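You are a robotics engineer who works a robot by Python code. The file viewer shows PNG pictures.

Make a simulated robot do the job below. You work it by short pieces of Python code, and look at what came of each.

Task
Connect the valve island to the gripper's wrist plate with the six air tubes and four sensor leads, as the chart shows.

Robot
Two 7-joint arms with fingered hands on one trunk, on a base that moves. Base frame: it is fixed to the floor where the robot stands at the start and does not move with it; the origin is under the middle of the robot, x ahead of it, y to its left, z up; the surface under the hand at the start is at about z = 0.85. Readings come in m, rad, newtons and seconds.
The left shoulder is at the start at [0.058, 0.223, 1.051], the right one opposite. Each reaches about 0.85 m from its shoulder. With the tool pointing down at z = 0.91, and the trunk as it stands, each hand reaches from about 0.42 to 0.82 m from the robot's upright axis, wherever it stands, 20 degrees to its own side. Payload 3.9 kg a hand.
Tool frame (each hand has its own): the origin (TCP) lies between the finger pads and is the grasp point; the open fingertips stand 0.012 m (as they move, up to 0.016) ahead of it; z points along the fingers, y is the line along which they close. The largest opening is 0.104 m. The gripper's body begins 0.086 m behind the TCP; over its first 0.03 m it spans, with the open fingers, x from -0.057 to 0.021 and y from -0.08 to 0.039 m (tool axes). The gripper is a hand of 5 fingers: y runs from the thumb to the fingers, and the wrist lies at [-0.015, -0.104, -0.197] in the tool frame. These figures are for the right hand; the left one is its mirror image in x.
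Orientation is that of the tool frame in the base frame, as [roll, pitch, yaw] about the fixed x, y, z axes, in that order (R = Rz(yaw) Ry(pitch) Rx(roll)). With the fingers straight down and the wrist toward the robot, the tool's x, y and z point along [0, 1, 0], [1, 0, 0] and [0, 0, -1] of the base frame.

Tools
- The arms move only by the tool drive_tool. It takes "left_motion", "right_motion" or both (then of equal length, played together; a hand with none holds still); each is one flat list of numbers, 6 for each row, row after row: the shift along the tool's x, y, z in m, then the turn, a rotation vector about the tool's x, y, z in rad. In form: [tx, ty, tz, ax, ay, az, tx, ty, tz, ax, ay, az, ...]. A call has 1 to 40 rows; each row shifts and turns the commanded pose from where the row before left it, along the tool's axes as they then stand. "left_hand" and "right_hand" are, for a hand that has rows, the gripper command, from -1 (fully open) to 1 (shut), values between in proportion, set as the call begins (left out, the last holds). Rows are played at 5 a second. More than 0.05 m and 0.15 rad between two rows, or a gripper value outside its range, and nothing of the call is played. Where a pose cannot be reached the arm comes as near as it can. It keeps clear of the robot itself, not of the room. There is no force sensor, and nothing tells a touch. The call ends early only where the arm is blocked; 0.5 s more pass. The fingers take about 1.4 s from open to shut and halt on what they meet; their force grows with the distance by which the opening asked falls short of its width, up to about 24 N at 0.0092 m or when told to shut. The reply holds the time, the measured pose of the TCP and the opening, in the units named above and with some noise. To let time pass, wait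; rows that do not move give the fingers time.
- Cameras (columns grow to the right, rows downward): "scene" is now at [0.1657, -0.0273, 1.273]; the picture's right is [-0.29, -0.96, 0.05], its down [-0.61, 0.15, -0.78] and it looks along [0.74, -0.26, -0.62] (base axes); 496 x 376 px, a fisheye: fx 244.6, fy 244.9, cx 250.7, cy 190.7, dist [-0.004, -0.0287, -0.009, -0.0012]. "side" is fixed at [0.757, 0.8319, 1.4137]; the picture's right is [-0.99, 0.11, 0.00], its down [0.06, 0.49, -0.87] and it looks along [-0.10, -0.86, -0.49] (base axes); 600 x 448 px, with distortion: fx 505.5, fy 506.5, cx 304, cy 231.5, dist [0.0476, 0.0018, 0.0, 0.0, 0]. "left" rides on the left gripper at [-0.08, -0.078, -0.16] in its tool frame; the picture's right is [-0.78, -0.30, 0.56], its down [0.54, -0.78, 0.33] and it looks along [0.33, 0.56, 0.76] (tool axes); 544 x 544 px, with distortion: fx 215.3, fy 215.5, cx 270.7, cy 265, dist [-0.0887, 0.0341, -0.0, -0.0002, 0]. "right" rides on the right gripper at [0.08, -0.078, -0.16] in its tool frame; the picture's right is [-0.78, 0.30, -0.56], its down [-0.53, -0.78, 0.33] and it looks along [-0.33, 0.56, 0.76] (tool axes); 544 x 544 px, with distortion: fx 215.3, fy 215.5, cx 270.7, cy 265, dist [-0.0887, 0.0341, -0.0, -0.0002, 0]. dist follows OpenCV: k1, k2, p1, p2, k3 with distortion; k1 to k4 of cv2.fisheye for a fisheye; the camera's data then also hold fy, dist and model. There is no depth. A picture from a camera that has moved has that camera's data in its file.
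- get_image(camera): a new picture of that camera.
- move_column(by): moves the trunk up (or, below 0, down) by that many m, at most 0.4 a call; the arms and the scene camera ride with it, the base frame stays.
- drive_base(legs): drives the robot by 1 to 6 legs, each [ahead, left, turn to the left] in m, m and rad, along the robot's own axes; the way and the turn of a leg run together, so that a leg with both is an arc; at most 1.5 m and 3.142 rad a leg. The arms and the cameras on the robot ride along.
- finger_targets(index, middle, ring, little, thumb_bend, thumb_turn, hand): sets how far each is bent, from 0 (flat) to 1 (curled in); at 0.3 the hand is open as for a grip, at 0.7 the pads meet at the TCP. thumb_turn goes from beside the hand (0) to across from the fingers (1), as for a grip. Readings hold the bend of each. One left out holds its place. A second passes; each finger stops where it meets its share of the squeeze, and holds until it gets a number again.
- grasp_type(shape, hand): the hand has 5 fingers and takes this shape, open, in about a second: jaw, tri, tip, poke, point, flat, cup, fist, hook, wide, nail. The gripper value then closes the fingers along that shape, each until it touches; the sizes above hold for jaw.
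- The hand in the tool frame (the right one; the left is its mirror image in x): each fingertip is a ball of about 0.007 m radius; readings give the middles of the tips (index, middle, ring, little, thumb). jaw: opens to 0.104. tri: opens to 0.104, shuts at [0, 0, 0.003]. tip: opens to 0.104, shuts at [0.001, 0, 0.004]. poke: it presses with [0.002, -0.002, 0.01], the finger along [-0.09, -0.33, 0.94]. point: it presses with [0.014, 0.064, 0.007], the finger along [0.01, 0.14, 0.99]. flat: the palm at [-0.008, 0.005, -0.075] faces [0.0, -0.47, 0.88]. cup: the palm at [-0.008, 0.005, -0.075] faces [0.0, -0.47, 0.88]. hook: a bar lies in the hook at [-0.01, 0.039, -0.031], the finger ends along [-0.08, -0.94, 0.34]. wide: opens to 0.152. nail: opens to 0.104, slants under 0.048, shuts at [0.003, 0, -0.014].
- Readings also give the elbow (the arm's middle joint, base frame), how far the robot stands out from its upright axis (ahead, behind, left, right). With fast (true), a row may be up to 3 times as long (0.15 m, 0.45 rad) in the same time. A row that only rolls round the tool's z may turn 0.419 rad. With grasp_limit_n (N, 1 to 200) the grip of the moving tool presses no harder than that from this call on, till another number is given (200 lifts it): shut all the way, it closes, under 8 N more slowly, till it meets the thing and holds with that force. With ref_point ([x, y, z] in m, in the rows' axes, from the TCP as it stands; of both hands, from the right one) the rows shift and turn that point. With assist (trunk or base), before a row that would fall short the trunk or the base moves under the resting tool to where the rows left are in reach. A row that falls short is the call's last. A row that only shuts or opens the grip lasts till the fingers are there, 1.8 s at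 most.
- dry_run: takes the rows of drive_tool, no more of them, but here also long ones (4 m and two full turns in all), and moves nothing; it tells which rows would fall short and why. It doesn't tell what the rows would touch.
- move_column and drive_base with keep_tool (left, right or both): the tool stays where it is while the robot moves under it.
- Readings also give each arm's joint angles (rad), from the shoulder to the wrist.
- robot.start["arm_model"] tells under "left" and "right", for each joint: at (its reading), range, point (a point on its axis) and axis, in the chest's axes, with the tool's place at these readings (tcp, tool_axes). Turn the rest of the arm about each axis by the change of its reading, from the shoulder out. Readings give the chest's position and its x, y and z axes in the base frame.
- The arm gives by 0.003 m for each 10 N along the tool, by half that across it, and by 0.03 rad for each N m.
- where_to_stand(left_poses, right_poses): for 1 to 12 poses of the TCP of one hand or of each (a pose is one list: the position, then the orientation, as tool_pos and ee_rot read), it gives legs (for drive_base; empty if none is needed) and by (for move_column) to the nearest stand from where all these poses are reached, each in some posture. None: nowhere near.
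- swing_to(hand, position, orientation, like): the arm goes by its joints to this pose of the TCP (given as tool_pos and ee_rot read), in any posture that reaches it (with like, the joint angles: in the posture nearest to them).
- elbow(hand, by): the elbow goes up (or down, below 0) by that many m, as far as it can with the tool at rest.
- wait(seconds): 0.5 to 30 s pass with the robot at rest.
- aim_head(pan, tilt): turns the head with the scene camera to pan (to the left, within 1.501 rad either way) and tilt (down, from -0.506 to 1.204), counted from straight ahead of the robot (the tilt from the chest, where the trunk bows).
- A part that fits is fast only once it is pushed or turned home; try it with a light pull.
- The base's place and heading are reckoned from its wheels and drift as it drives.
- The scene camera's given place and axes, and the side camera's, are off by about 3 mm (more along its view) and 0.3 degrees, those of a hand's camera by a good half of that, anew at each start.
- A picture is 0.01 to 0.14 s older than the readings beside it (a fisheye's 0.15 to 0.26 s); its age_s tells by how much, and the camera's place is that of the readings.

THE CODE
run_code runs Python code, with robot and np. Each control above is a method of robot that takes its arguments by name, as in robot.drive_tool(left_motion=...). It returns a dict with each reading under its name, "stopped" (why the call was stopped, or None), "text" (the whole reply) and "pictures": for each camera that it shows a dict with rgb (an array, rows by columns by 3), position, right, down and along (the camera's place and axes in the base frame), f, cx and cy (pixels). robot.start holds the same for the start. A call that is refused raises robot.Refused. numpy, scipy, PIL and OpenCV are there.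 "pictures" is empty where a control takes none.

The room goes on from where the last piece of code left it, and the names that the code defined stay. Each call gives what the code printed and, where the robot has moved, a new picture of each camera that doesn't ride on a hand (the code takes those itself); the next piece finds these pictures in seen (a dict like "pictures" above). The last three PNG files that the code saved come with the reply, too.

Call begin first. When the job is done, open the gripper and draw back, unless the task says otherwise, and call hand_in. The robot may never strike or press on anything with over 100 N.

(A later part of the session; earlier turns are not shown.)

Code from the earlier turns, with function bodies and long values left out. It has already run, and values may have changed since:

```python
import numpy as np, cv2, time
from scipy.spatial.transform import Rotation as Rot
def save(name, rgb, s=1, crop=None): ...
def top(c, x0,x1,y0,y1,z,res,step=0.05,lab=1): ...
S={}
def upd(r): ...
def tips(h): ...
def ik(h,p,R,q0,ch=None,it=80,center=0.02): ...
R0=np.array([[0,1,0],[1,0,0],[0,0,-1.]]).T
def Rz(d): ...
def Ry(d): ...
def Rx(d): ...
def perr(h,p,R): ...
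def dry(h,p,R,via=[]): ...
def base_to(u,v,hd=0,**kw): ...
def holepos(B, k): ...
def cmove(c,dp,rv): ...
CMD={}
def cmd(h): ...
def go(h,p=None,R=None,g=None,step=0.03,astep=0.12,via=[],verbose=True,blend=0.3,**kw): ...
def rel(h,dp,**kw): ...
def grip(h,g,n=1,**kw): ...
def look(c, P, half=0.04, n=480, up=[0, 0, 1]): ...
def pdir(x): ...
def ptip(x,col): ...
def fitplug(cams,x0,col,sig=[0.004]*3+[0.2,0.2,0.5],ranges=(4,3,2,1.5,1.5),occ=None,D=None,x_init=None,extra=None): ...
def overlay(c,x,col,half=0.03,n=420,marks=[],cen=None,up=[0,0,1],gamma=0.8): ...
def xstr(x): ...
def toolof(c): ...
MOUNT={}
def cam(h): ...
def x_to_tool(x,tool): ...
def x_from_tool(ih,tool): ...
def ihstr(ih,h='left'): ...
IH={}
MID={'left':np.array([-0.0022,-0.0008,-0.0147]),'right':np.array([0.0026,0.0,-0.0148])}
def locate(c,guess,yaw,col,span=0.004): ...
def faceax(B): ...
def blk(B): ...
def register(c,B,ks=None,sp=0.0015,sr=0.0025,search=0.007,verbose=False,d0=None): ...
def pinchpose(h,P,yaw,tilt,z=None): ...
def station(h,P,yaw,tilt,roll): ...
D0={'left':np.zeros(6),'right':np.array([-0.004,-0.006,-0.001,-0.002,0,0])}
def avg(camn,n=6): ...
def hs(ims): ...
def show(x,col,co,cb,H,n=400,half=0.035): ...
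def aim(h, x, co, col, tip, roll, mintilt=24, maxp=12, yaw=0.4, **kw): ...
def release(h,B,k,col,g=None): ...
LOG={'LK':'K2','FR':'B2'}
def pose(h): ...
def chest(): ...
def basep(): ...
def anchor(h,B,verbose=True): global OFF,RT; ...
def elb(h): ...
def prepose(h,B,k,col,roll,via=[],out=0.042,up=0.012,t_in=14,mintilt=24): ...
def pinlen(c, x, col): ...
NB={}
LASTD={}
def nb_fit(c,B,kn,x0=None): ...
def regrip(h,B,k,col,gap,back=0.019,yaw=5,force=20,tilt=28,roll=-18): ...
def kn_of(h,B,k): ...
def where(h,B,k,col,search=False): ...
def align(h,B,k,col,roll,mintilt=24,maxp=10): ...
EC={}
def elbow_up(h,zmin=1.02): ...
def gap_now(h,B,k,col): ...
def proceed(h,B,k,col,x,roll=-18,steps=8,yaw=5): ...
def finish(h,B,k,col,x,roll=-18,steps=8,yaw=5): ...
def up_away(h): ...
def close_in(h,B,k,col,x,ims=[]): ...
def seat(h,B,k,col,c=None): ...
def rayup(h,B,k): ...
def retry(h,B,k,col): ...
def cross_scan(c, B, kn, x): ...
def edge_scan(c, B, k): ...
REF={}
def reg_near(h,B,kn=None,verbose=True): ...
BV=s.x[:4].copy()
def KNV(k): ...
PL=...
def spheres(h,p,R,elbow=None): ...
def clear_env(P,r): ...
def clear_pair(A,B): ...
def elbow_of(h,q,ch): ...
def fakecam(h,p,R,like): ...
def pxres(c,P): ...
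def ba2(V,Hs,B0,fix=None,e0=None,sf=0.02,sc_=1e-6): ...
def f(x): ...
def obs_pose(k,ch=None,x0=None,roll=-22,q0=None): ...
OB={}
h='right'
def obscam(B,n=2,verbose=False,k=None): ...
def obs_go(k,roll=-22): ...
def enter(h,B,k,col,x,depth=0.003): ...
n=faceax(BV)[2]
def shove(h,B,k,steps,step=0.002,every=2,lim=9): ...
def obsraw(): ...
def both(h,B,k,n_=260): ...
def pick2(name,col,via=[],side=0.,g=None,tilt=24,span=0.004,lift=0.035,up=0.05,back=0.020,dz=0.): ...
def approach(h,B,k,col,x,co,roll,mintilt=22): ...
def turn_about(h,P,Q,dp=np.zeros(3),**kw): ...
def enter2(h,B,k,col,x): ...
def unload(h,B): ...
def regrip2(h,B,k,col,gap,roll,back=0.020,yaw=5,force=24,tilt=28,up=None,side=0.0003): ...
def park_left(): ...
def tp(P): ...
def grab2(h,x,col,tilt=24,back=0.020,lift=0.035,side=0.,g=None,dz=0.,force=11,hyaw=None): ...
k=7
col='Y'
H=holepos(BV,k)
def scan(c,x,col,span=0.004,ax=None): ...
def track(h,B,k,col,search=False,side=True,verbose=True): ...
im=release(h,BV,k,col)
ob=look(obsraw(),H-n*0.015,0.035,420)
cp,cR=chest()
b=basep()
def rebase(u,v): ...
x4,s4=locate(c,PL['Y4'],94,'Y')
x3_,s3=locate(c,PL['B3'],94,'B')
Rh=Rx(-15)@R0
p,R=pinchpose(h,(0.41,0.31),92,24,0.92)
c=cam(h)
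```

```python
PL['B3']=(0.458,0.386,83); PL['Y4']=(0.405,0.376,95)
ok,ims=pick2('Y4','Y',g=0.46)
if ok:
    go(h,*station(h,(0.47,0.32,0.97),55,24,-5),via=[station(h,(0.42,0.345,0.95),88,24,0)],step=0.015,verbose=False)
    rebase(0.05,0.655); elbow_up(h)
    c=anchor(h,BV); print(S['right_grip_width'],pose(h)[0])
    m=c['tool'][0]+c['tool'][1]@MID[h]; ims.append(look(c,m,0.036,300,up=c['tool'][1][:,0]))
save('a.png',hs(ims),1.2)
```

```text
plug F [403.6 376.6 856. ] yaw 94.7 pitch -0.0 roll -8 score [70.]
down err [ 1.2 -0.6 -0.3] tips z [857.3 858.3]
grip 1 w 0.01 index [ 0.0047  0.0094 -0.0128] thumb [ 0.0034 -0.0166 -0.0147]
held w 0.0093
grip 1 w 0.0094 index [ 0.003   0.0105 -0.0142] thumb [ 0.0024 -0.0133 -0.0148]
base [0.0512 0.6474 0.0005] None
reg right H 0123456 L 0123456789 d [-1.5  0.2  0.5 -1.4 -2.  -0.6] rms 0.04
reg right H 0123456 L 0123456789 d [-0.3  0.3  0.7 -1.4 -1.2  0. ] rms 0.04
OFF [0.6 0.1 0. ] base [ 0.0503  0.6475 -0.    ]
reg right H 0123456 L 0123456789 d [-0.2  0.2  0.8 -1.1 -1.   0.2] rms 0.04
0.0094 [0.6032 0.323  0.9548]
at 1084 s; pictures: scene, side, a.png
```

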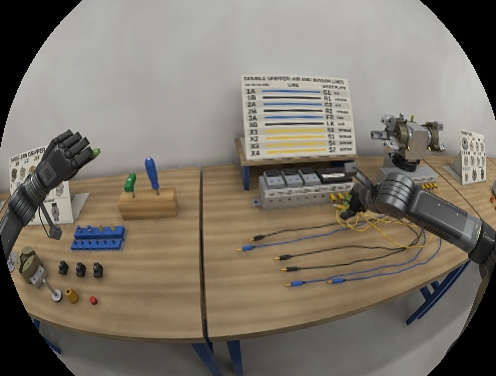

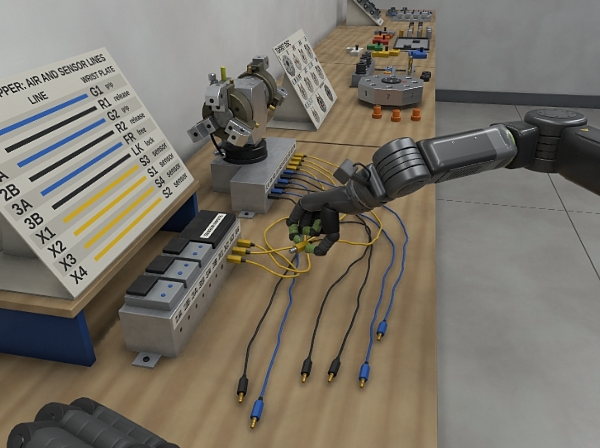

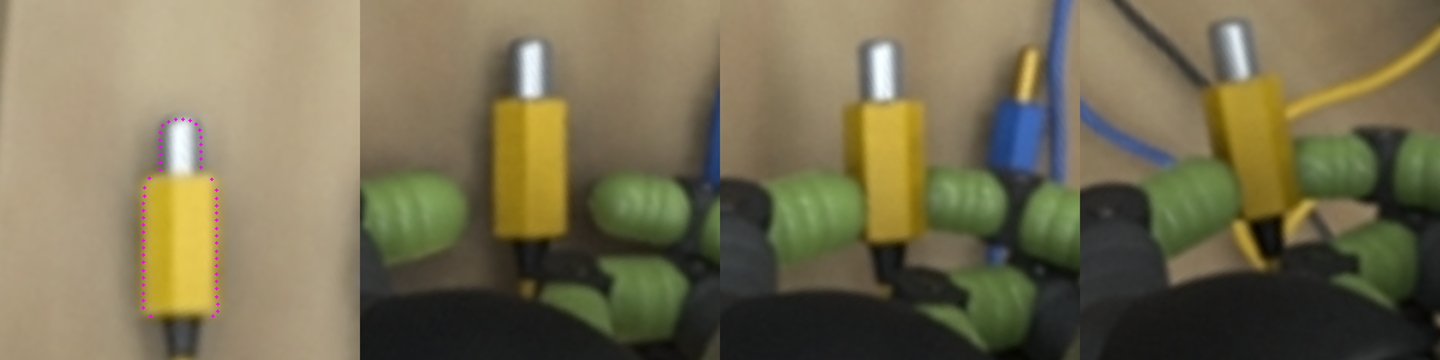

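```python
open('lib33.py','w').write('''
def reg_near(h,B,kn=None,verbose=True):
    raw=cam(h); c=register(raw,B,verbose=verbose,d0=LASTD.get(h,D0[h]),sp=0.0012,sr=0.002)
    pc,Rc=cmd(h); cc=pc+Rc@MOUNT[h][0]; has=kn is not None and 0<=kn<=9; key=(blk(B),kn); n=faceax(B)[2]
    graz=(holepos(B,0)-raw['position'])@n
    good=c['n']>=6 and c['rms']<0.17 and graz>0.02
    if good:
        LASTD[h]=0.5*LASTD.get(h,c['d'])+0.25*c['d']; e=(c['position']-cc,Rot.from_matrix(toolof(c)[1]@Rc.T).as_rotvec())
        EC[h]=e if h not in EC else tuple(0.4*a+0.6*b for a,b in zip(EC[h],e))
        if has:
            x,sc=nb_fit(c,B,kn); x[:3]=holepos(B,kn); x[4]=0; NB[key]=x; e,os_,v=cross_scan(c,B,kn,x); REF[key]=(os_[v.argmax()],0)
        return c
    d=LASTD.get(h,D0[h]); c=dict(cmove(raw,d[:3],d[3:])); c['n']=0
    if h in EC and np.linalg.norm(cc+EC[h][0]-c['position'])<0.004:
        rv=Rot.from_matrix(Rot.from_rotvec(EC[h][1]).as_matrix()@Rc@toolof(c)[1].T).as_rotvec()
        c=cmove(c,0.7*(cc+EC[h][0]-c['position']),0.5*rv)
    if not has or key not in REF: return c
    e,os_,v=cross_scan(c,B,kn,NB[key]); a=REF[key][0]-os_[v.argmax()]
    if verbose: print(' landmark shift across %.1f'%(a*1000),'ref %.1f'%(REF[key][0]*1000))
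    c=cmove(c,(e*a if abs(a)<0.003 and v.max()>100 else 0)+np.zeros(3),np.zeros(3)); c['lm']=(a,v.max())
    return c
def present(k,col,roll,via,out=0.038,mintilt=24,approach_=True):
    h='right'; H=holepos(BV,k); EC.pop(h,None); LASTD.pop(h,None)
    prepose(h,BV,k,col,roll,via=via,out=out,mintilt=23); elbow_up(h)
    obs_go(k,roll)
    x,co,cb,sc=track(h,BV,k,col,True); ims=show(x,col,co,cb,H,360,0.035)
    if sc.min()<22 or not approach_: print('stopped before approach'); return x,co,ims
    aim(h,x,co,col,H-faceax(BV)[2]*0.028+[0,0,0.006],roll,mintilt,10,np.degrees(BV[3])-1)
    x,co,cb,sc=track(h,BV,k,col)
    for o,dz in ((0.017,0.001),(0.009,0.),(0.0035,0.)):
        rel(h,H-faceax(BV)[2]*o+[0,0,dz]-ptip(x,col),step=0.005,verbose=False); x,co,cb,sc=track(h,BV,k,col)
    return x,co,ims+show(x,col,co,cb,H,360,0.025)
''')
exec(open('lib33.py').read())
k=6; col='Y'; H=holepos(BV,k); roll=-24
x,co,ims=present(k,col,roll,[station(h,(0.63,0.28,0.955),15,24,-12),station(h,(0.665,0.285,0.935),0,24,-20)])
save('a.png',hs(ims),1.1)
```

```text
q [1.4, 0.527, -1.56, 1.216, 0.349, -1.799, 2.293] elbow [0.367 0.278 1.063]
obs 6 [ 32.7   7.9  16.  -28.5  96.6  61.6] {'ce': np.float64(0.035), 'cp': np.float64(0.045), 'res': np.float64(1.6), 'uv': array([476., 115.]), 'reach': np.float64(0.626), 'pen': np.float64(0.0)} q [ 1.34 -0.12 -1.15  0.39  0.16  0.79 -0.27] e 0.000 m 0.28 elbow [0.39 0.82 1.04]
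left [0.7867 0.5133 1.0614] [0.392 0.825 1.042] [1.323, -0.098, -1.133, 0.452, 0.15, 0.761, -0.281]
reg left H 3456 L 0123456789 d [-0.4  0.5  1.4  0.9  1.4 -1.5] rms 0.11
 tip-hole [-33.  -28.2  -7.7] yaw -1.4 pitch 0.3 F [12.4 12.3 18.6] tilt 23.2 side 1.7 sc [42. 14.] reg 12 du 0.0 rms 0.11
stopped before approach
at 1093 s; pictures: scene, side, a.png
```

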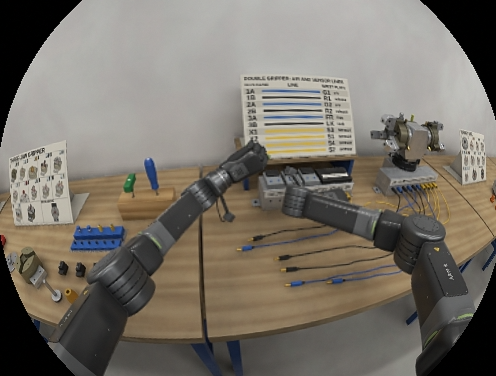

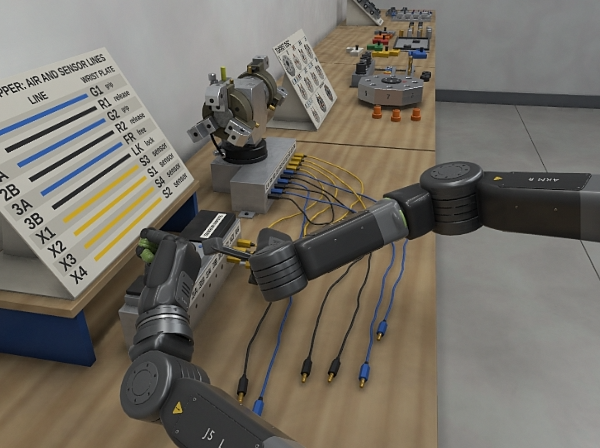

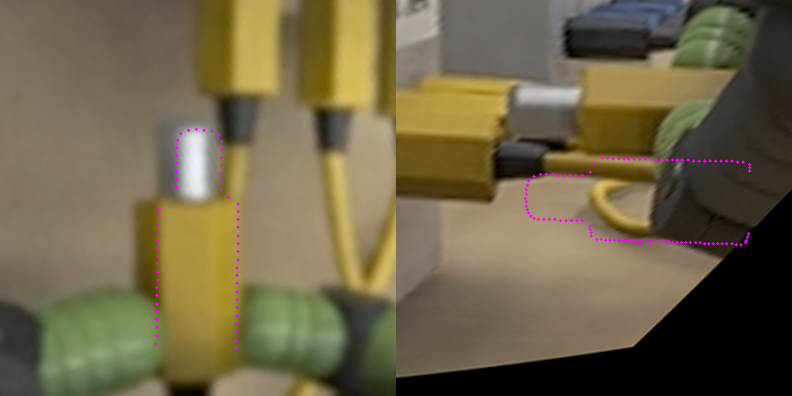

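```python
open('lib34.py','w').write('''
def first_fit(h,co,cb,col):
    tl=toolof(co); m=(co['tips'][0]+co['tips'][4])/2; cand=[]
    for t in (6,14,22,30):
      for back in (0.014,0.019):
        tt=np.radians(t); d=np.array([np.cos(tt),0,np.sin(tt)]); up=np.array([np.sin(tt),0,-np.cos(tt)])
        x0=x_from_tool((m+d*back-up*0.0048,np.stack([d,np.cross(up,d),up],1)),tl)
        for ro in (0,0.52):
            x=x0+[0,0,0,0,0,ro]; r0=x[:3]-co['position']; r0/=np.linalg.norm(r0); d0=pdir(x); q=r0-d0*(r0@d0); q/=np.linalg.norm(q)
            x1,s1=fitplug([co],x,col,sig=[0.003]*3+[0.2,0.2,0.2],ranges=(3,2),extra=lambda z: np.array([(z[:3]-x[:3])@r0/0.00003,(pdir(z)-d0)@q/0.001]))
            v,a,b=scan(cb,x1,col,0.003) if s1[0]>15 else (-1e3,0,0)
            x2=x1.copy(); x2[:3]+=r0*b/r0[2]; cand.append((v+s1[0]*10,x2))
    cand.sort(key=lambda a:-a[0]); best=None
    for v,x2 in cand[:5]:
        x,sc=fitplug([co,cb],x2,col,sig=[0.002,0.001,0.001,0.1,0.1,0.3],ranges=(2.5,2,1.5,1.5))
        if best is None or sc.sum()>best[1].sum(): best=(x,sc)
    return best
_track2=track
def track(h,B,k,col,search=False,side=True,verbose=True):
    if not search: return _track2(h,B,k,col,False,side,verbose)
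    H=holepos(B,k); co=reg_near(h,B,kn_of(h,B,k),False); cb=obscam(B); x,sc=first_fit(h,co,cb,col); IH[h]=x_to_tool(x,toolof(co))
    if verbose: print(' tip-hole',np.round((ptip(x,col)-H)*1000,1),'yaw %.1f pitch %.1f'%tuple(np.degrees(x[3:5])),ihstr(IH[h],h)[8:],'sc',np.round(sc),'reg',co['n'])
    return x,co,cb,sc
def step_in(k,col,roll,x,co,mintilt=24):
    h='right'; H=holepos(BV,k)
    aim(h,x,co,col,H-faceax(BV)[2]*0.028+[0,0,0.006],roll,mintilt,10,np.degrees(BV[3])-1)
    x,co,cb,sc=track(h,BV,k,col)
    for o,dz in ((0.017,0.001),(0.009,0.),(0.0035,0.)):
        dp=H-faceax(BV)[2]*o+[0,0,dz]-ptip(x,col)
        if np.abs(dp[1:]).max()>0.008: print('odd step, stop'); break
        rel(h,dp,step=0.005,verbose=False); x,co,cb,sc=track(h,BV,k,col)
    return x,co,show(x,col,co,cb,H,360,0.025)
''')
exec(open('lib34.py').read())
x,co,cb,sc=track(h,BV,k,col,True); save('a.png',hs(show(x,col,co,cb,H,500,0.03)))
```

```text
tip-hole [-34.1  -5.3  10.1] yaw 2.9 pitch 0.3 F [21.2 -0.5 -5. ] tilt 21.4 side -2.2 sc [36. 41.] reg 12
at 1093 s; pictures: a.png
```

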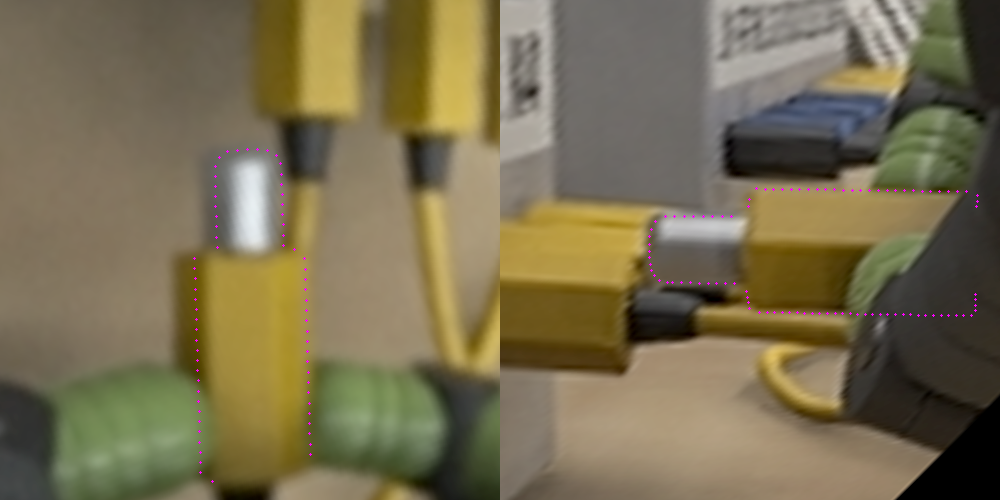

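```python
open('lib35.py','w').write('''
def feat(c,col):
    key='feat'+col
    if key not in c:
        I=c['rgb'].astype(np.float32); Rr,G,B=I[...,0],I[...,1],I[...,2]; lum=I.mean(2)
        green=((G-Rr>6)&(G-B>14)).astype(np.float32)
        gold=(0.6*Rr+0.4*G-B); sat=gold/(lum+25)*150
        if col=='K': body=-lum; pin=0.5*(gold+0.15*lum)+0.6*sat
        elif col=='B': body=(B-Rr)*0.8; pin=0.5*(gold+0.15*lum)+0.6*sat
        else: body=sat; pin=-sat
        c[key]=(pin,body,green)
    return c[key]
''')
exec(open('lib35.py').read())
x,co,cb,sc=track(h,BV,k,col,True); f=feat(co,col); c2=dict(co); c2['rgb']=np.clip(np.dstack([f[1]]*3)*1.5,0,255).astype(np.uint8)
save('a.png',hs(show(x,col,co,cb,H,450,0.03)+[overlay(c2,x,col,0.03,450,up=[1,0,0])]))
```

```text
tip-hole [-34.3  -4.8  10. ] yaw -2.1 pitch -1.2 F [21.3 -1.9 -5.8] tilt 24.9 side 1.7 sc [47. 60.] reg 12
at 1093 s; pictures: a.png
```

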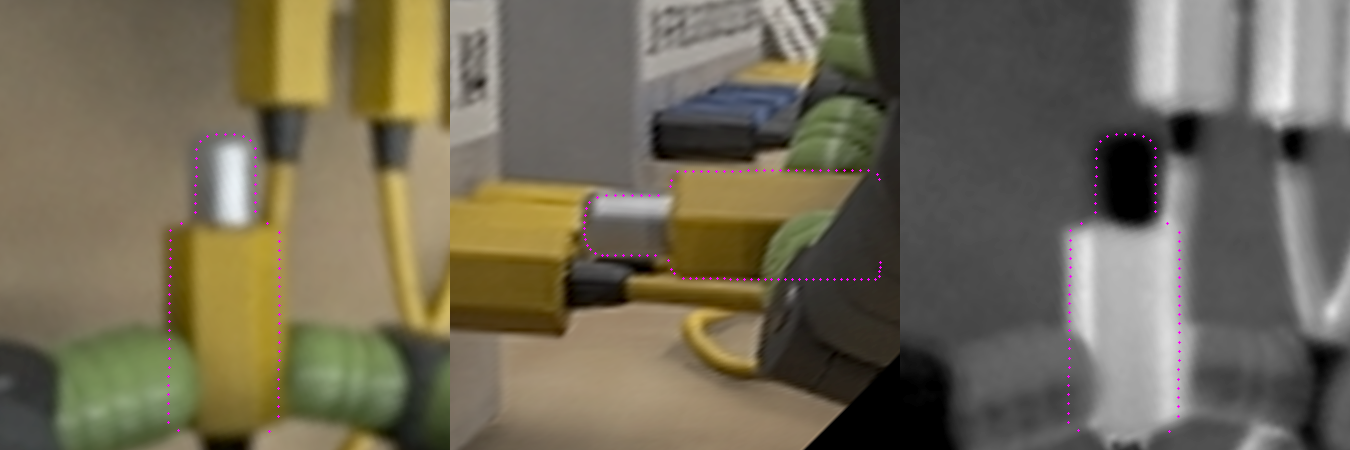

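```python
x,co,ims=step_in(k,col,roll,x,co,mintilt=27)
save('a.png',hs(ims),1.5)
```

```text
tip-hole [-27.2   1.2   7.6] yaw 0.9 pitch 2.3 F [21.6 -2.3 -6.2] tilt 24.4 side 1.4 sc [50. 61.] reg 12 du 0.6 rms 0.18
 tip-hole [-17.6   1.1   1.3] yaw 5.1 pitch 3.2 F [21.7 -2.7 -6.6] tilt 21.8 side -2.0 sc [44. 49.] reg 13 du 0.5 rms 0.18
 tip-hole [-9.2  0.4 -0.7] yaw 5.4 pitch 3.4 F [21.6 -2.7 -6.4] tilt 21.5 side -2.1 sc [47. 39.] reg 13 du 0.4 rms 0.19
 tip-hole [-3.9 -0.9  0.3] yaw 5.3 pitch 3.3 F [21.4 -2.6 -6.2] tilt 21.6 side -2.2 sc [47. 32.] reg 12 du 0.2 rms 0.24
at 1097 s; pictures: scene, side, a.png
```

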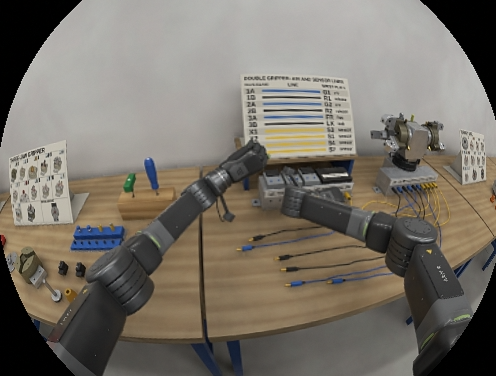

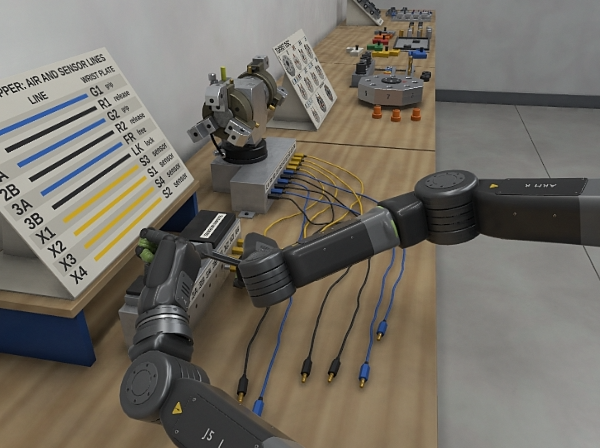

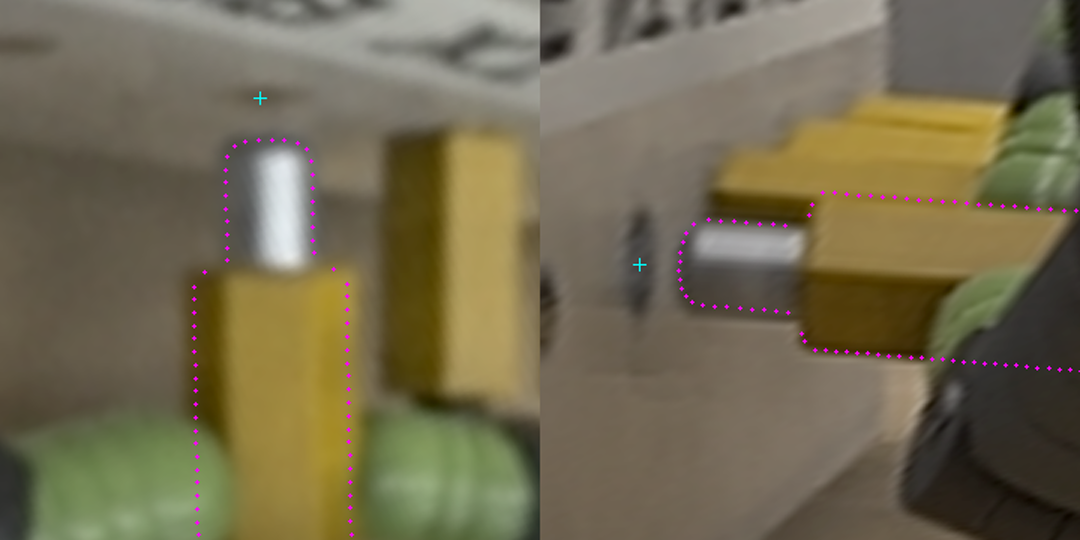

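```python
open('lib36.py','w').write('''
def enter3(k,col,x,depth=0.004,fy=0.7,fp=0.4):
    h='right'; H=holepos(BV,k); n=faceax(BV)[2]; yw,pt=np.degrees([x[3]-BV[3],x[4]]); T=ptip(x,col); e=H-T; lat=e-n*(e@n)
    turn_about(h,T,Rz(-yw*fy)@Ry(pt*fp),lat*0.8); x,co,cb,sc=track(h,BV,k,col)
    for it in range(3):
        e=H-ptip(x,col); lat=e-n*(e@n)
        if np.linalg.norm(lat)<0.00055: break
        rel(h,lat*0.8-n*0.003,step=0.004,verbose=False); rel(h,n*(e@n),step=0.004,verbose=False); x,co,cb,sc=track(h,BV,k,col)
    ims=[np.vstack(show(x,col,co,cb,H,260,0.025))]
    e=H-ptip(x,col); lat=e-n*(e@n)
    if np.linalg.norm(lat)>0.0013: print('not aligned'); return x,ims
    rel(h,lat*0.6+n*(e@n+depth),step=0.0015,verbose=False)
    x2,co,cb,sc=track(h,BV,k,col); print('entered, err',np.round(perr(h,*CMD[h])[0],1))
    return x2,ims+[both(h,BV,k)]
def to_catch(k,col,steps=3):
    h='right'; grip(h,1,n=2,grasp_limit_n=18); ims=shove(h,BV,k,steps,every=9,lim=5); unload(h,BV); return ims
''')
exec(open('lib36.py').read())
x2,ims=enter3(k,col,x)
save('a.png',hs(ims),1.6)
```

```text
tip-hole [-3.6  0.5 -0.3] yaw 1.4 pitch 1.3 F [21.3 -2.8 -6.7] tilt 22.4 side -1.6 sc [43. 42.] reg 11 du 0.5 rms 0.25
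 tip-hole [-3.1 -0.1 -0.4] yaw 1.7 pitch 1.6 F [21.4 -2.8 -6.8] tilt 22.1 side -1.8 sc [46. 46.] reg 0 du 0.7 rms 0.26
 tip-hole [ 1.3 -0.8  0.1] yaw 2.3 pitch 2.7 F [20.9 -2.2 -5.8] tilt 20.9 side -2.1 sc [47. 19.] reg 0 du -2.5 rms 0.38
entered, err [-0.7 -2.1  0.3]
at 1100 s; pictures: scene, side, a.png
```

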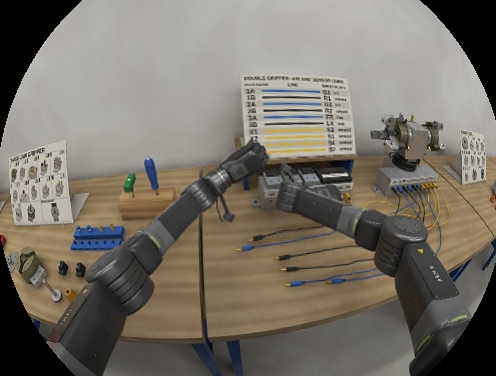

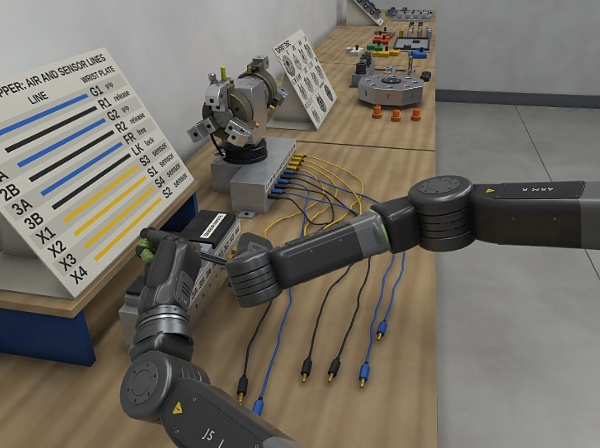

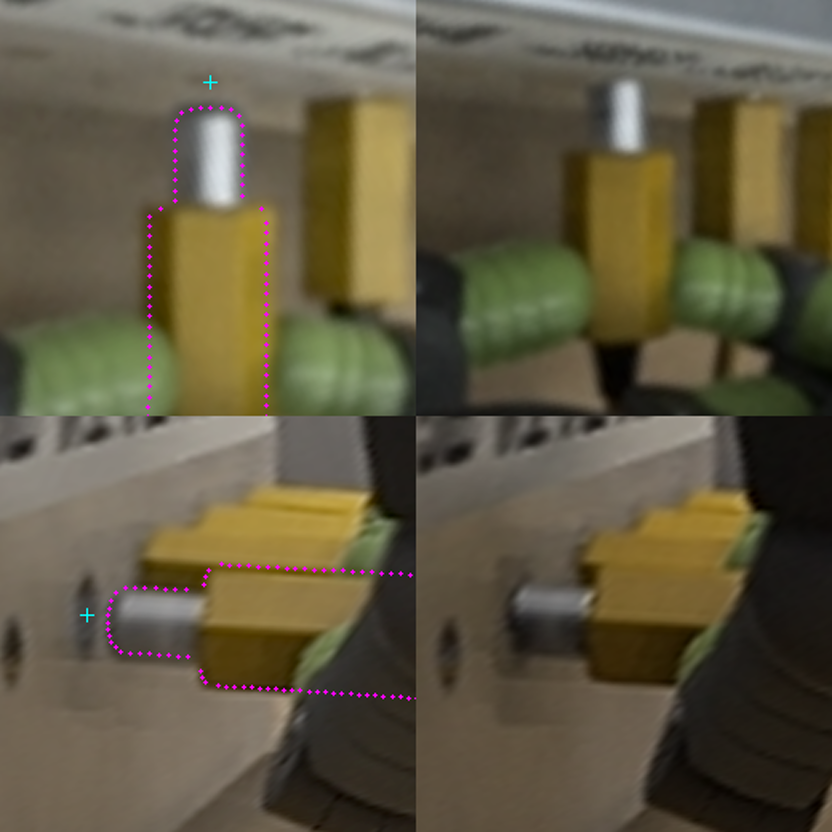

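```python
ims=to_catch(k,col,3); ims.append(both(h,BV,k))
save('a.png',hs(ims),1.6)
```

```text
grip 1 w 0.008 index [ 0.0028  0.0096 -0.0139] thumb [ 0.0022 -0.0137 -0.014 ]
lag,thumb offset [(0.3, -2.4), (1.7, -1.1), (0.7, -1.1)]
at 1103 s; pictures: scene, side, a.png
```

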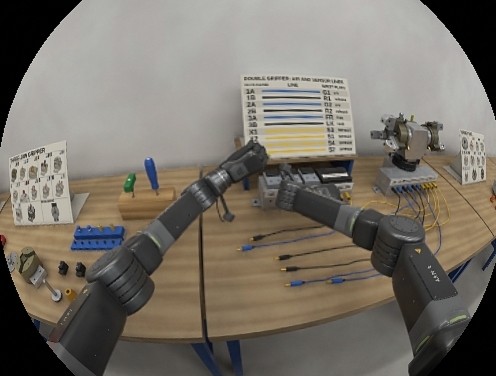

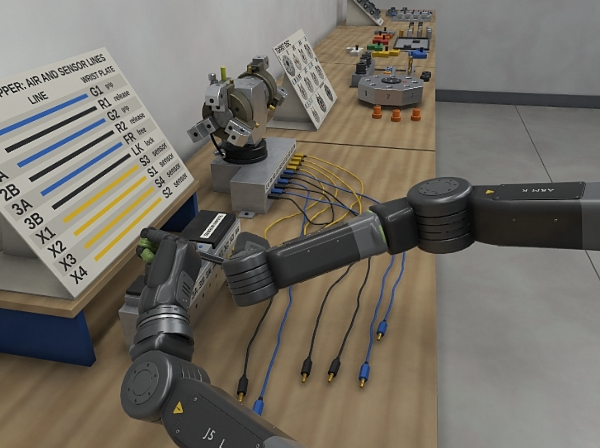

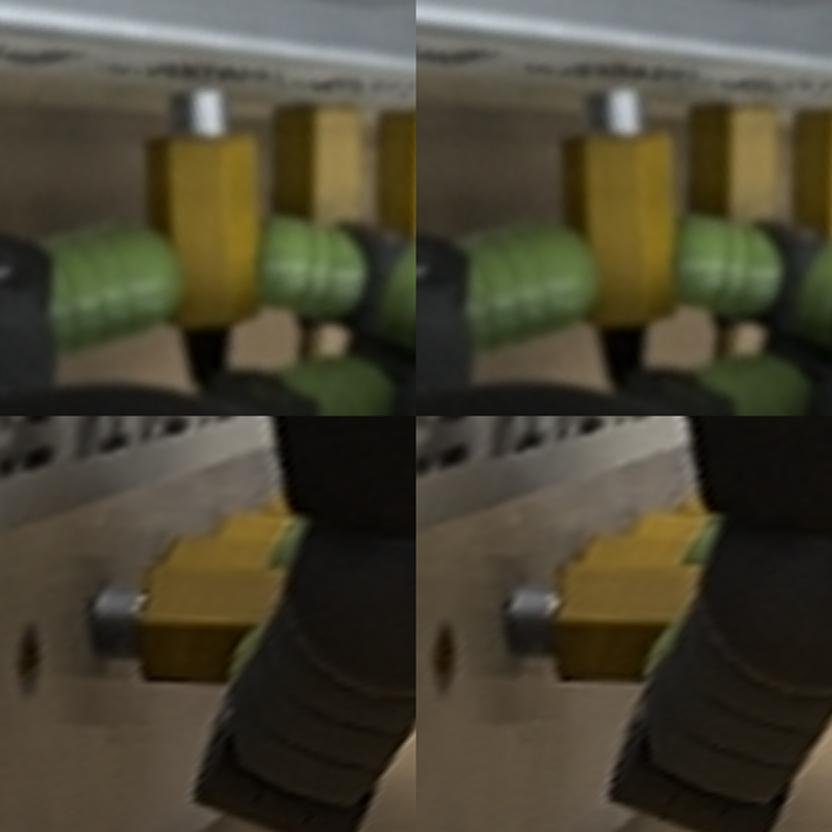

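```python
grip(h,1,n=2,grasp_limit_n=24); ims=shove(h,BV,k,7,every=2,lim=7)
save('a.png',hs(ims),1.4)
```

```text
grip 1 w 0.0081 index [ 0.0037  0.0101 -0.0139] thumb [ 0.0022 -0.0136 -0.0158]
lag,thumb offset [(2.5, -3.6), (3.2, -3.6), (1.7, -3.9), (4.5, -3.9), (6.0, -3.9), (7.4, -2.8)]
at 1107 s; pictures: scene, side, a.png
```

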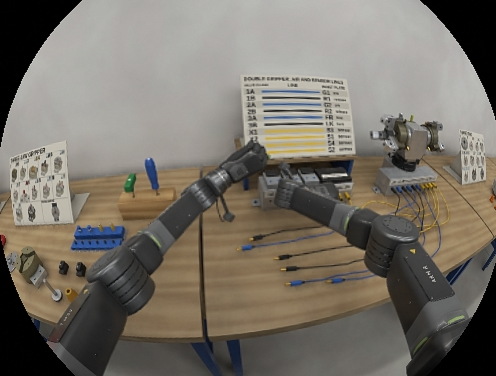

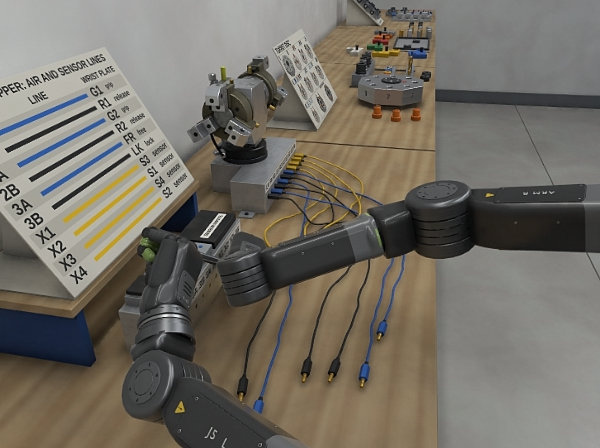

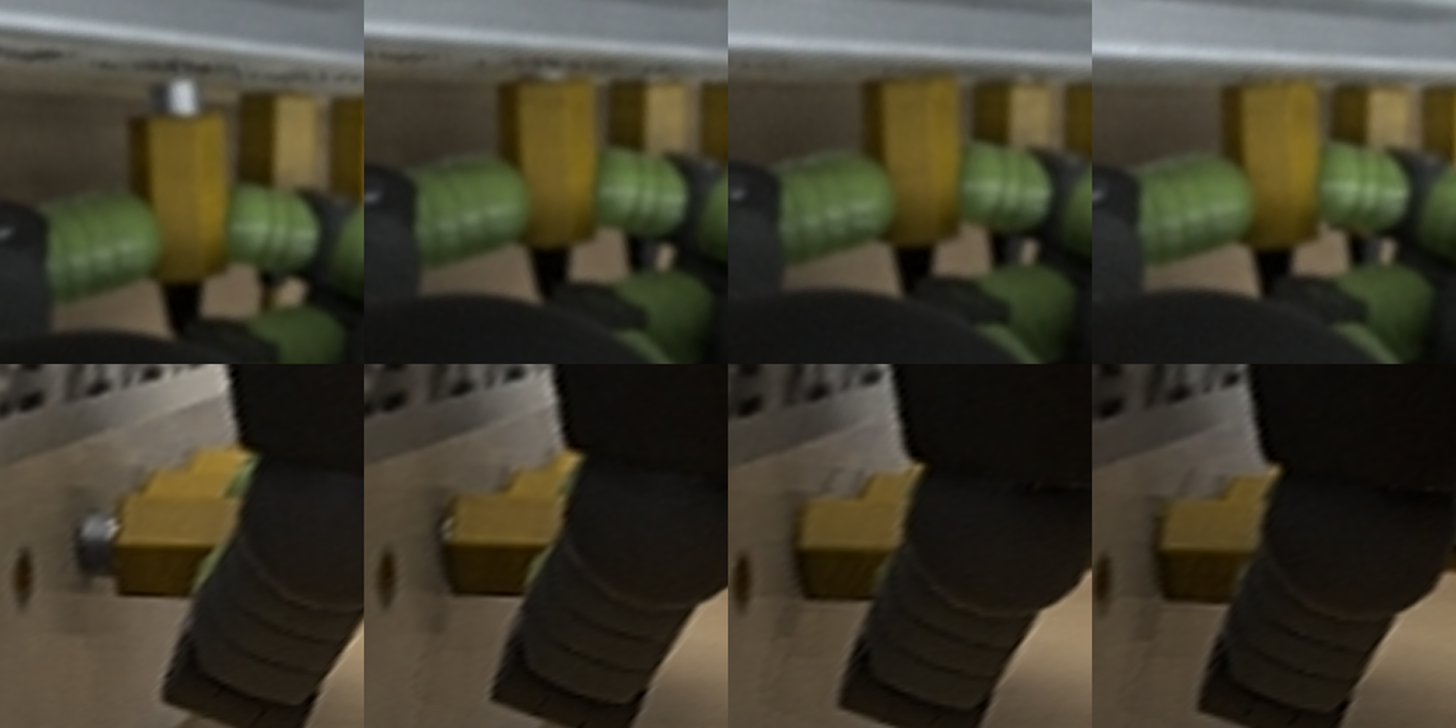

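```python
def done(port,name):
    im=release(h,BV,k,col); LOG.append((port,name)) if isinstance(LOG,list) else LOG.update({port:name})
    ob=look(obsraw(),H-n*0.015,0.035,420); park_left(); return [im,ob]
ims=done('X1','Y4'); save('a.png',hs(ims))
p,R=station(h,(0.52,-0.02,1.02),60,25,0); print(dry(h,p,R,via=[station(h,(0.58,0.22,1.03),60,20,0)])[:150])
go(h,p,R,via=[station(h,(0.58,0.22,1.03),60,20,0)],verbose=False); print(elb(h),S['right_joint angles'])
c=cam(h); save('b.png',top(c,0.38,0.80,-0.15,0.35,0.854,0.0005,0.05,1))
```

```text
grip 1 w 0.0075 index [ 0.0023  0.0106 -0.0134] thumb [ 0.0007 -0.0134 -0.0148]
grip 0.5 w 0.0295 index [ 0.0022  0.0215 -0.0145] thumb [ 0.0019 -0.0219 -0.0152]
seat 6 gap mm 0.0 score 8 reg 12
left parked [0.6105 0.8856 1.1974] [0.21  1.173 1.098]
every row is in reach
right fingertips at the last pose, as now bent (base frame): [[0.497, -0.211, 1.018], [0.463, -0.208, 1.046], [0.447, -0.218, 1.
[0.124 0.1   1.137] [1.456, 1.499, -1.196, 1.045, 1.819, -1.047, 0.136]
at 1122 s; pictures: scene, side, a.png, b.png
```

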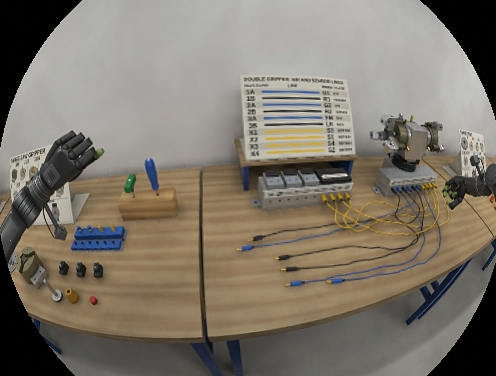

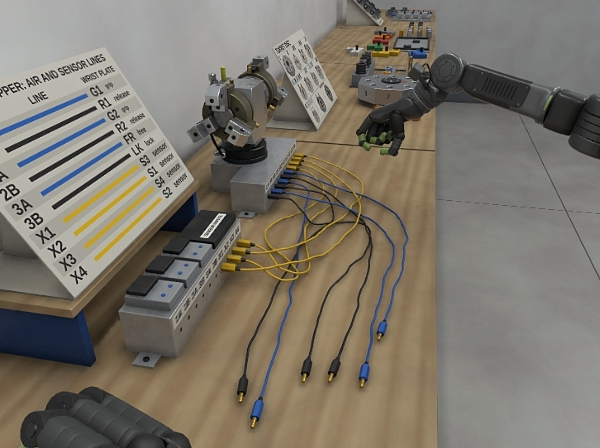

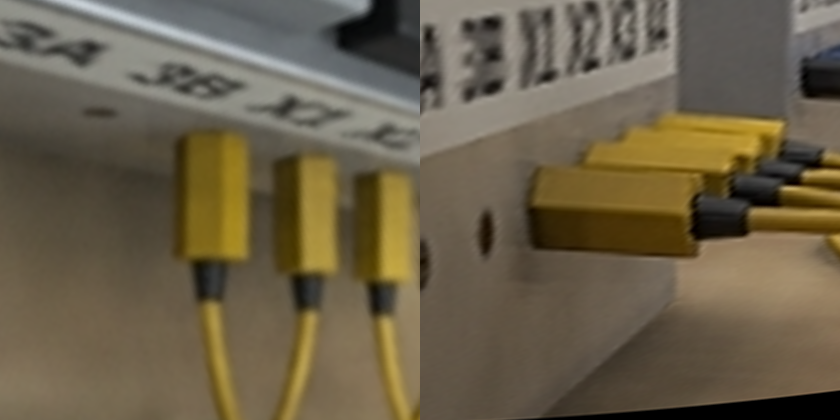

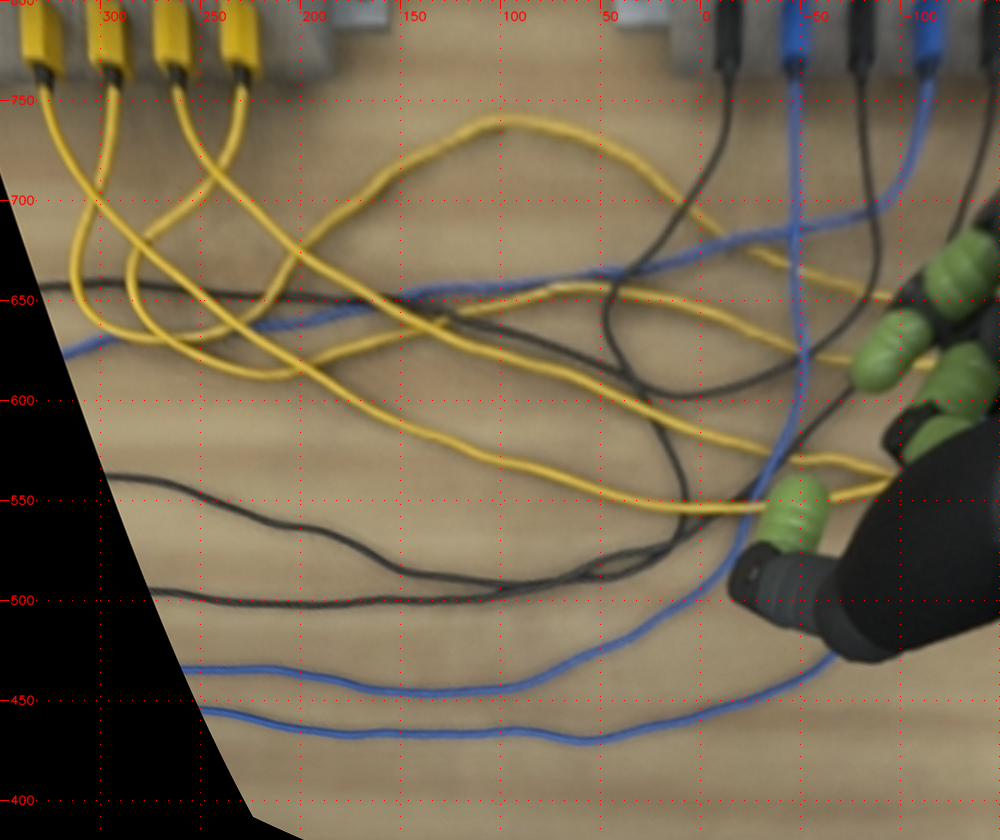

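```python
mid=station(h,(0.56,0.30,1.0),80,22,0)
p,R=pinchpose(h,(0.559,0.455),90,24,0.91); print(dry(h,p,R,via=[mid])[:150])
ok,ims=pick2('K2','K',via=[mid]); print(S['right_joint angles'],elb(h))
if ok:
    go(h,*station(h,(0.62,0.42,1.0),60,24,-5),via=[station(h,(0.57,0.47,0.95),88,24,0)],step=0.015,verbose=False)
    sd=avg('side',3); save('b.png',sd['rgb'],4,crop=(240,150,440,300)); cS=avg('scene',3); save('c.png',cS['rgb'],5,crop=(330,160,480,290))
save('a.png',hs(ims),1.2)
```

```text
every row is in reach
right fingertips at the last pose, as now bent (base frame): [[0.7, 0.236, 0.908], [0.67, 0.222, 0.936], [0.66, 0.205, 0.937], [
plug F [558.  499.3 855. ] yaw 92.3 pitch 0.1 roll 0 score [97.]
right at [0.5586 0.4814 0.8519] err [-0.6 -2.   8.1] [0.1 0.2 0.2] w 0.0258
down err [-0.6 -2.   8.1] tips z [864.4 867.5]
grip 1 w 0.0068 index [ 0.005   0.0092 -0.0132] thumb [ 0.0046 -0.0136 -0.0153]
held w 0.0
missed
[1.248, 1.019, -1.354, 1.944, 1.0, -0.846, 1.145] [0.259 0.156 1.068]
at 1132 s; pictures: scene, side, a.png
```

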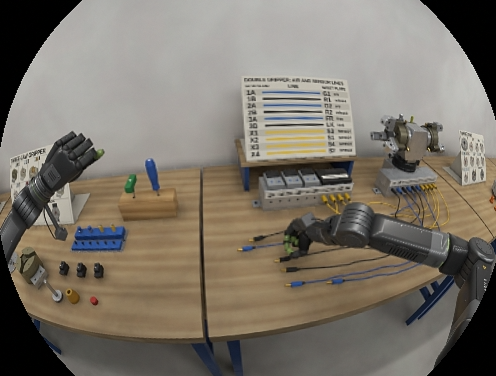

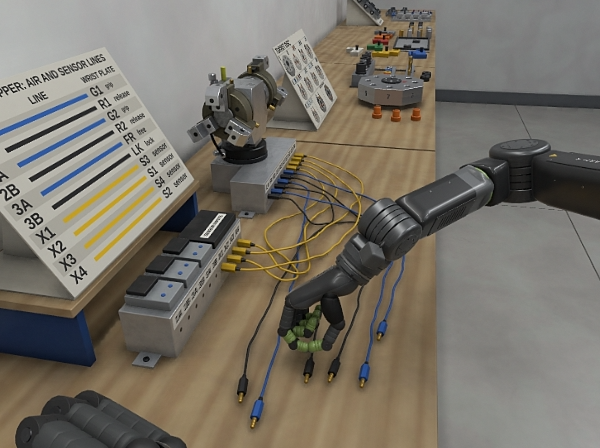

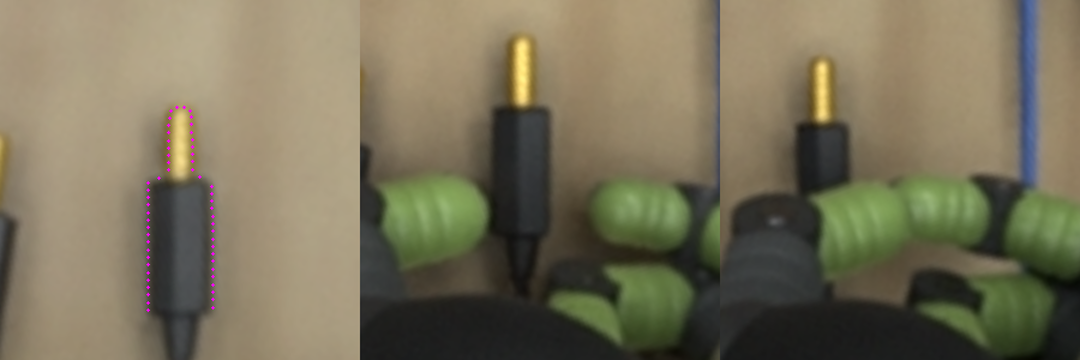

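```python
open('lib37.py','w').write('''
def grab2(h,x,col,tilt=24,back=0.020,lift=0.035,side=0.,g=None,dz=0.,force=11,hyaw=None):
    yaw=np.degrees(x[3]) if hyaw is None else hyaw; p,R=pinchpose(h,x[:3]-pdir(x)*back,yaw,tilt); p=p+R[:,1]*side+[0,0,dz]
    m=lambda c: c['tool'][0]+c['tool'][1]@MID[h]; lk=lambda c: look(c,m(c)+pdir(x)*0.006,0.036,300,up=Rz(yaw)[:,0])
    go(h,p+[0,0,0.016],R,step=0.015,verbose=False,blend=0.5,g=g)
    for zz in (0.004,0.):
        go(h,p+[0,0,zz],R,step=0.005,verbose=False,blend=0); e,_=perr(h,p+[0,0,zz],R)
        if e[2]>3.6: print('blocked going down',np.round(e,1)); c1=cam(h); rel(h,[0,0,0.025],verbose=False); return False,[lk(c1)]
    print('down err',np.round(e,1),'tips z',np.round(tips(h)[[0,4],2]*1000,1))
    c1=cam(h); grip(h,1,grasp_limit_n=5)
    rel(h,[0,0,lift],step=0.008,verbose=False); c2=cam(h); IH.pop(h,None); print('held w',S[h+'_grip_width'])
    ims=[lk(c1),lk(c2)]
    if S[h+'_grip_width']<0.003: print('missed'); return False,ims
    grip(h,1,n=2,grasp_limit_n=force); return True,ims
def nudge(P0,P1,yaw=0):
    h='right'; Rh=Rz(yaw)@Rx(-15)@R0; tipo=np.array([0.014,0.063,0.0003]); tp=lambda P,z: np.array([P[0],P[1],z])-Rh@tipo
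    upd(robot.grasp_type(shape='point',hand=h))
    go(h,tp(P0,0.885),Rh,via=[(tp(P0,0.92),Rh)],blend=0.5,verbose=False)
    go(h,tp(P0,0.8595),Rh,step=0.005,blend=0); go(h,tp(P1,0.8595),Rh,step=0.004,blend=0)
    d=np.array(P0)-P1; d=d/np.linalg.norm(d)*0.004; rel(h,[d[0],d[1],0.008],verbose=False); rel(h,[0,0,0.055],verbose=False)
def survey(P,yaw=88,span=(0.42,0.72,0.3,0.64)):
    h='right'; go(h,*station(h,P,yaw,24,0),verbose=False); upd(robot.grasp_type(shape='nail',hand=h)); grip(h,0.5,n=2)
    c=cam(h); return c,top(c,*span,0.856,0.0005,0.05,1)
''')
exec(open('lib37.py').read())
go(h,*station(h,(0.55,0.42,0.94),90,24,0),g=0.5,verbose=False)
c=cam(h); x2_,s2=locate(c,(0.558,0.499),92,'K'); x3_,s3=locate(c,PL['K3'],85,'K'); print(xstr(x2_),s2,xstr(x3_),s3)
C2=x2_[:3]-pdir(x2_)*0.012
nudge((C2[0]-0.018,C2[1]),(C2[0]+0.011,C2[1]))
c,im=survey((0.55,0.40,0.95)); save('a.png',im)
```

```text
F [555.5 499.7 855. ] yaw 93.2 pitch 0.1 roll 0 [81.2111] F [520.5 490.5 855. ] yaw 84.6 pitch 0.1 roll 4 [87.9992]
right at [0.4747 0.474  0.8645] err [-0.5 -0.3  1.1] [-0.  -0.   0.1] w 0.0961
right at [0.5035 0.4736 0.8643] err [-0.7 -0.7  0.9] [-0.  -0.1 -0. ] w 0.0961
grip 0.5 w 0.0265 index [ 0.0023  0.0198 -0.0142] thumb [ 0.0026 -0.0208 -0.0158]
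at 1148 s; pictures: scene, side, a.png
```

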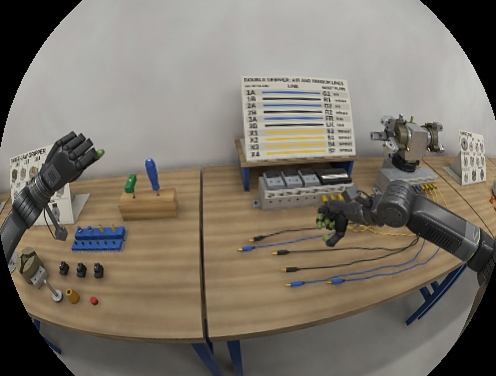

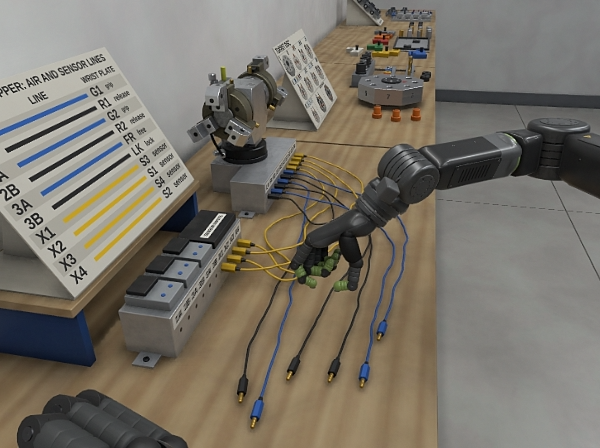

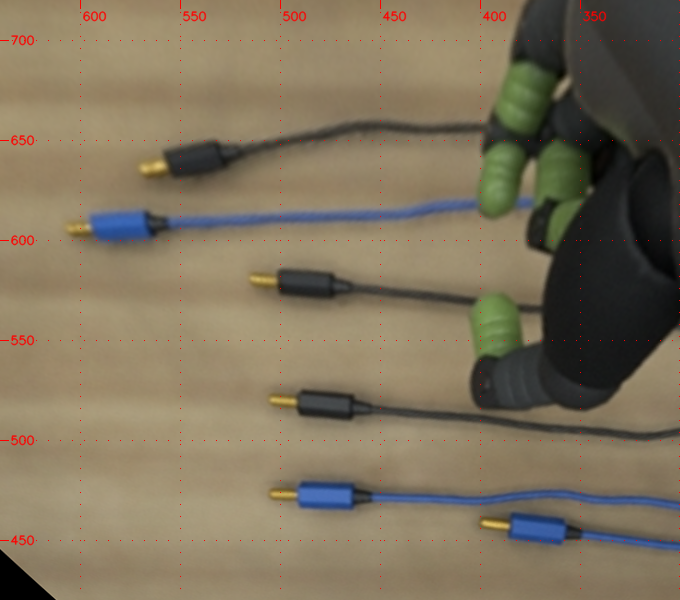

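```python
PL['K2']=(0.579,0.501,85)
ok,ims=pick2('K2','K')
if ok:
    go(h,*station(h,(0.64,0.44,1.02),60,24,-5),via=[station(h,(0.59,0.48,0.95),85,24,0)],step=0.015,verbose=False)
    sd=avg('side',3); save('b.png',sd['rgb'],4,crop=(240,150,440,300)); cS=avg('scene',3); save('c.png',cS['rgb'],5,crop=(330,160,480,290))
save('a.png',hs(ims),1.2)
```

```text
plug F [579.2 500.  855. ] yaw 85.1 pitch 0.1 roll -0 score [93.]
down err [ 0.4 -0.8 -0. ] tips z [857.7 858.4]
grip 1 w 0.008 index [ 0.0024  0.0102 -0.0141] thumb [ 0.0025 -0.0124 -0.0152]
held w 0.0065
grip 1 w 0.005 index [ 0.0032  0.0089 -0.013 ] thumb [ 0.0018 -0.013  -0.0157]
at 1159 s; pictures: scene, side, b.png, c.png, a.png
```

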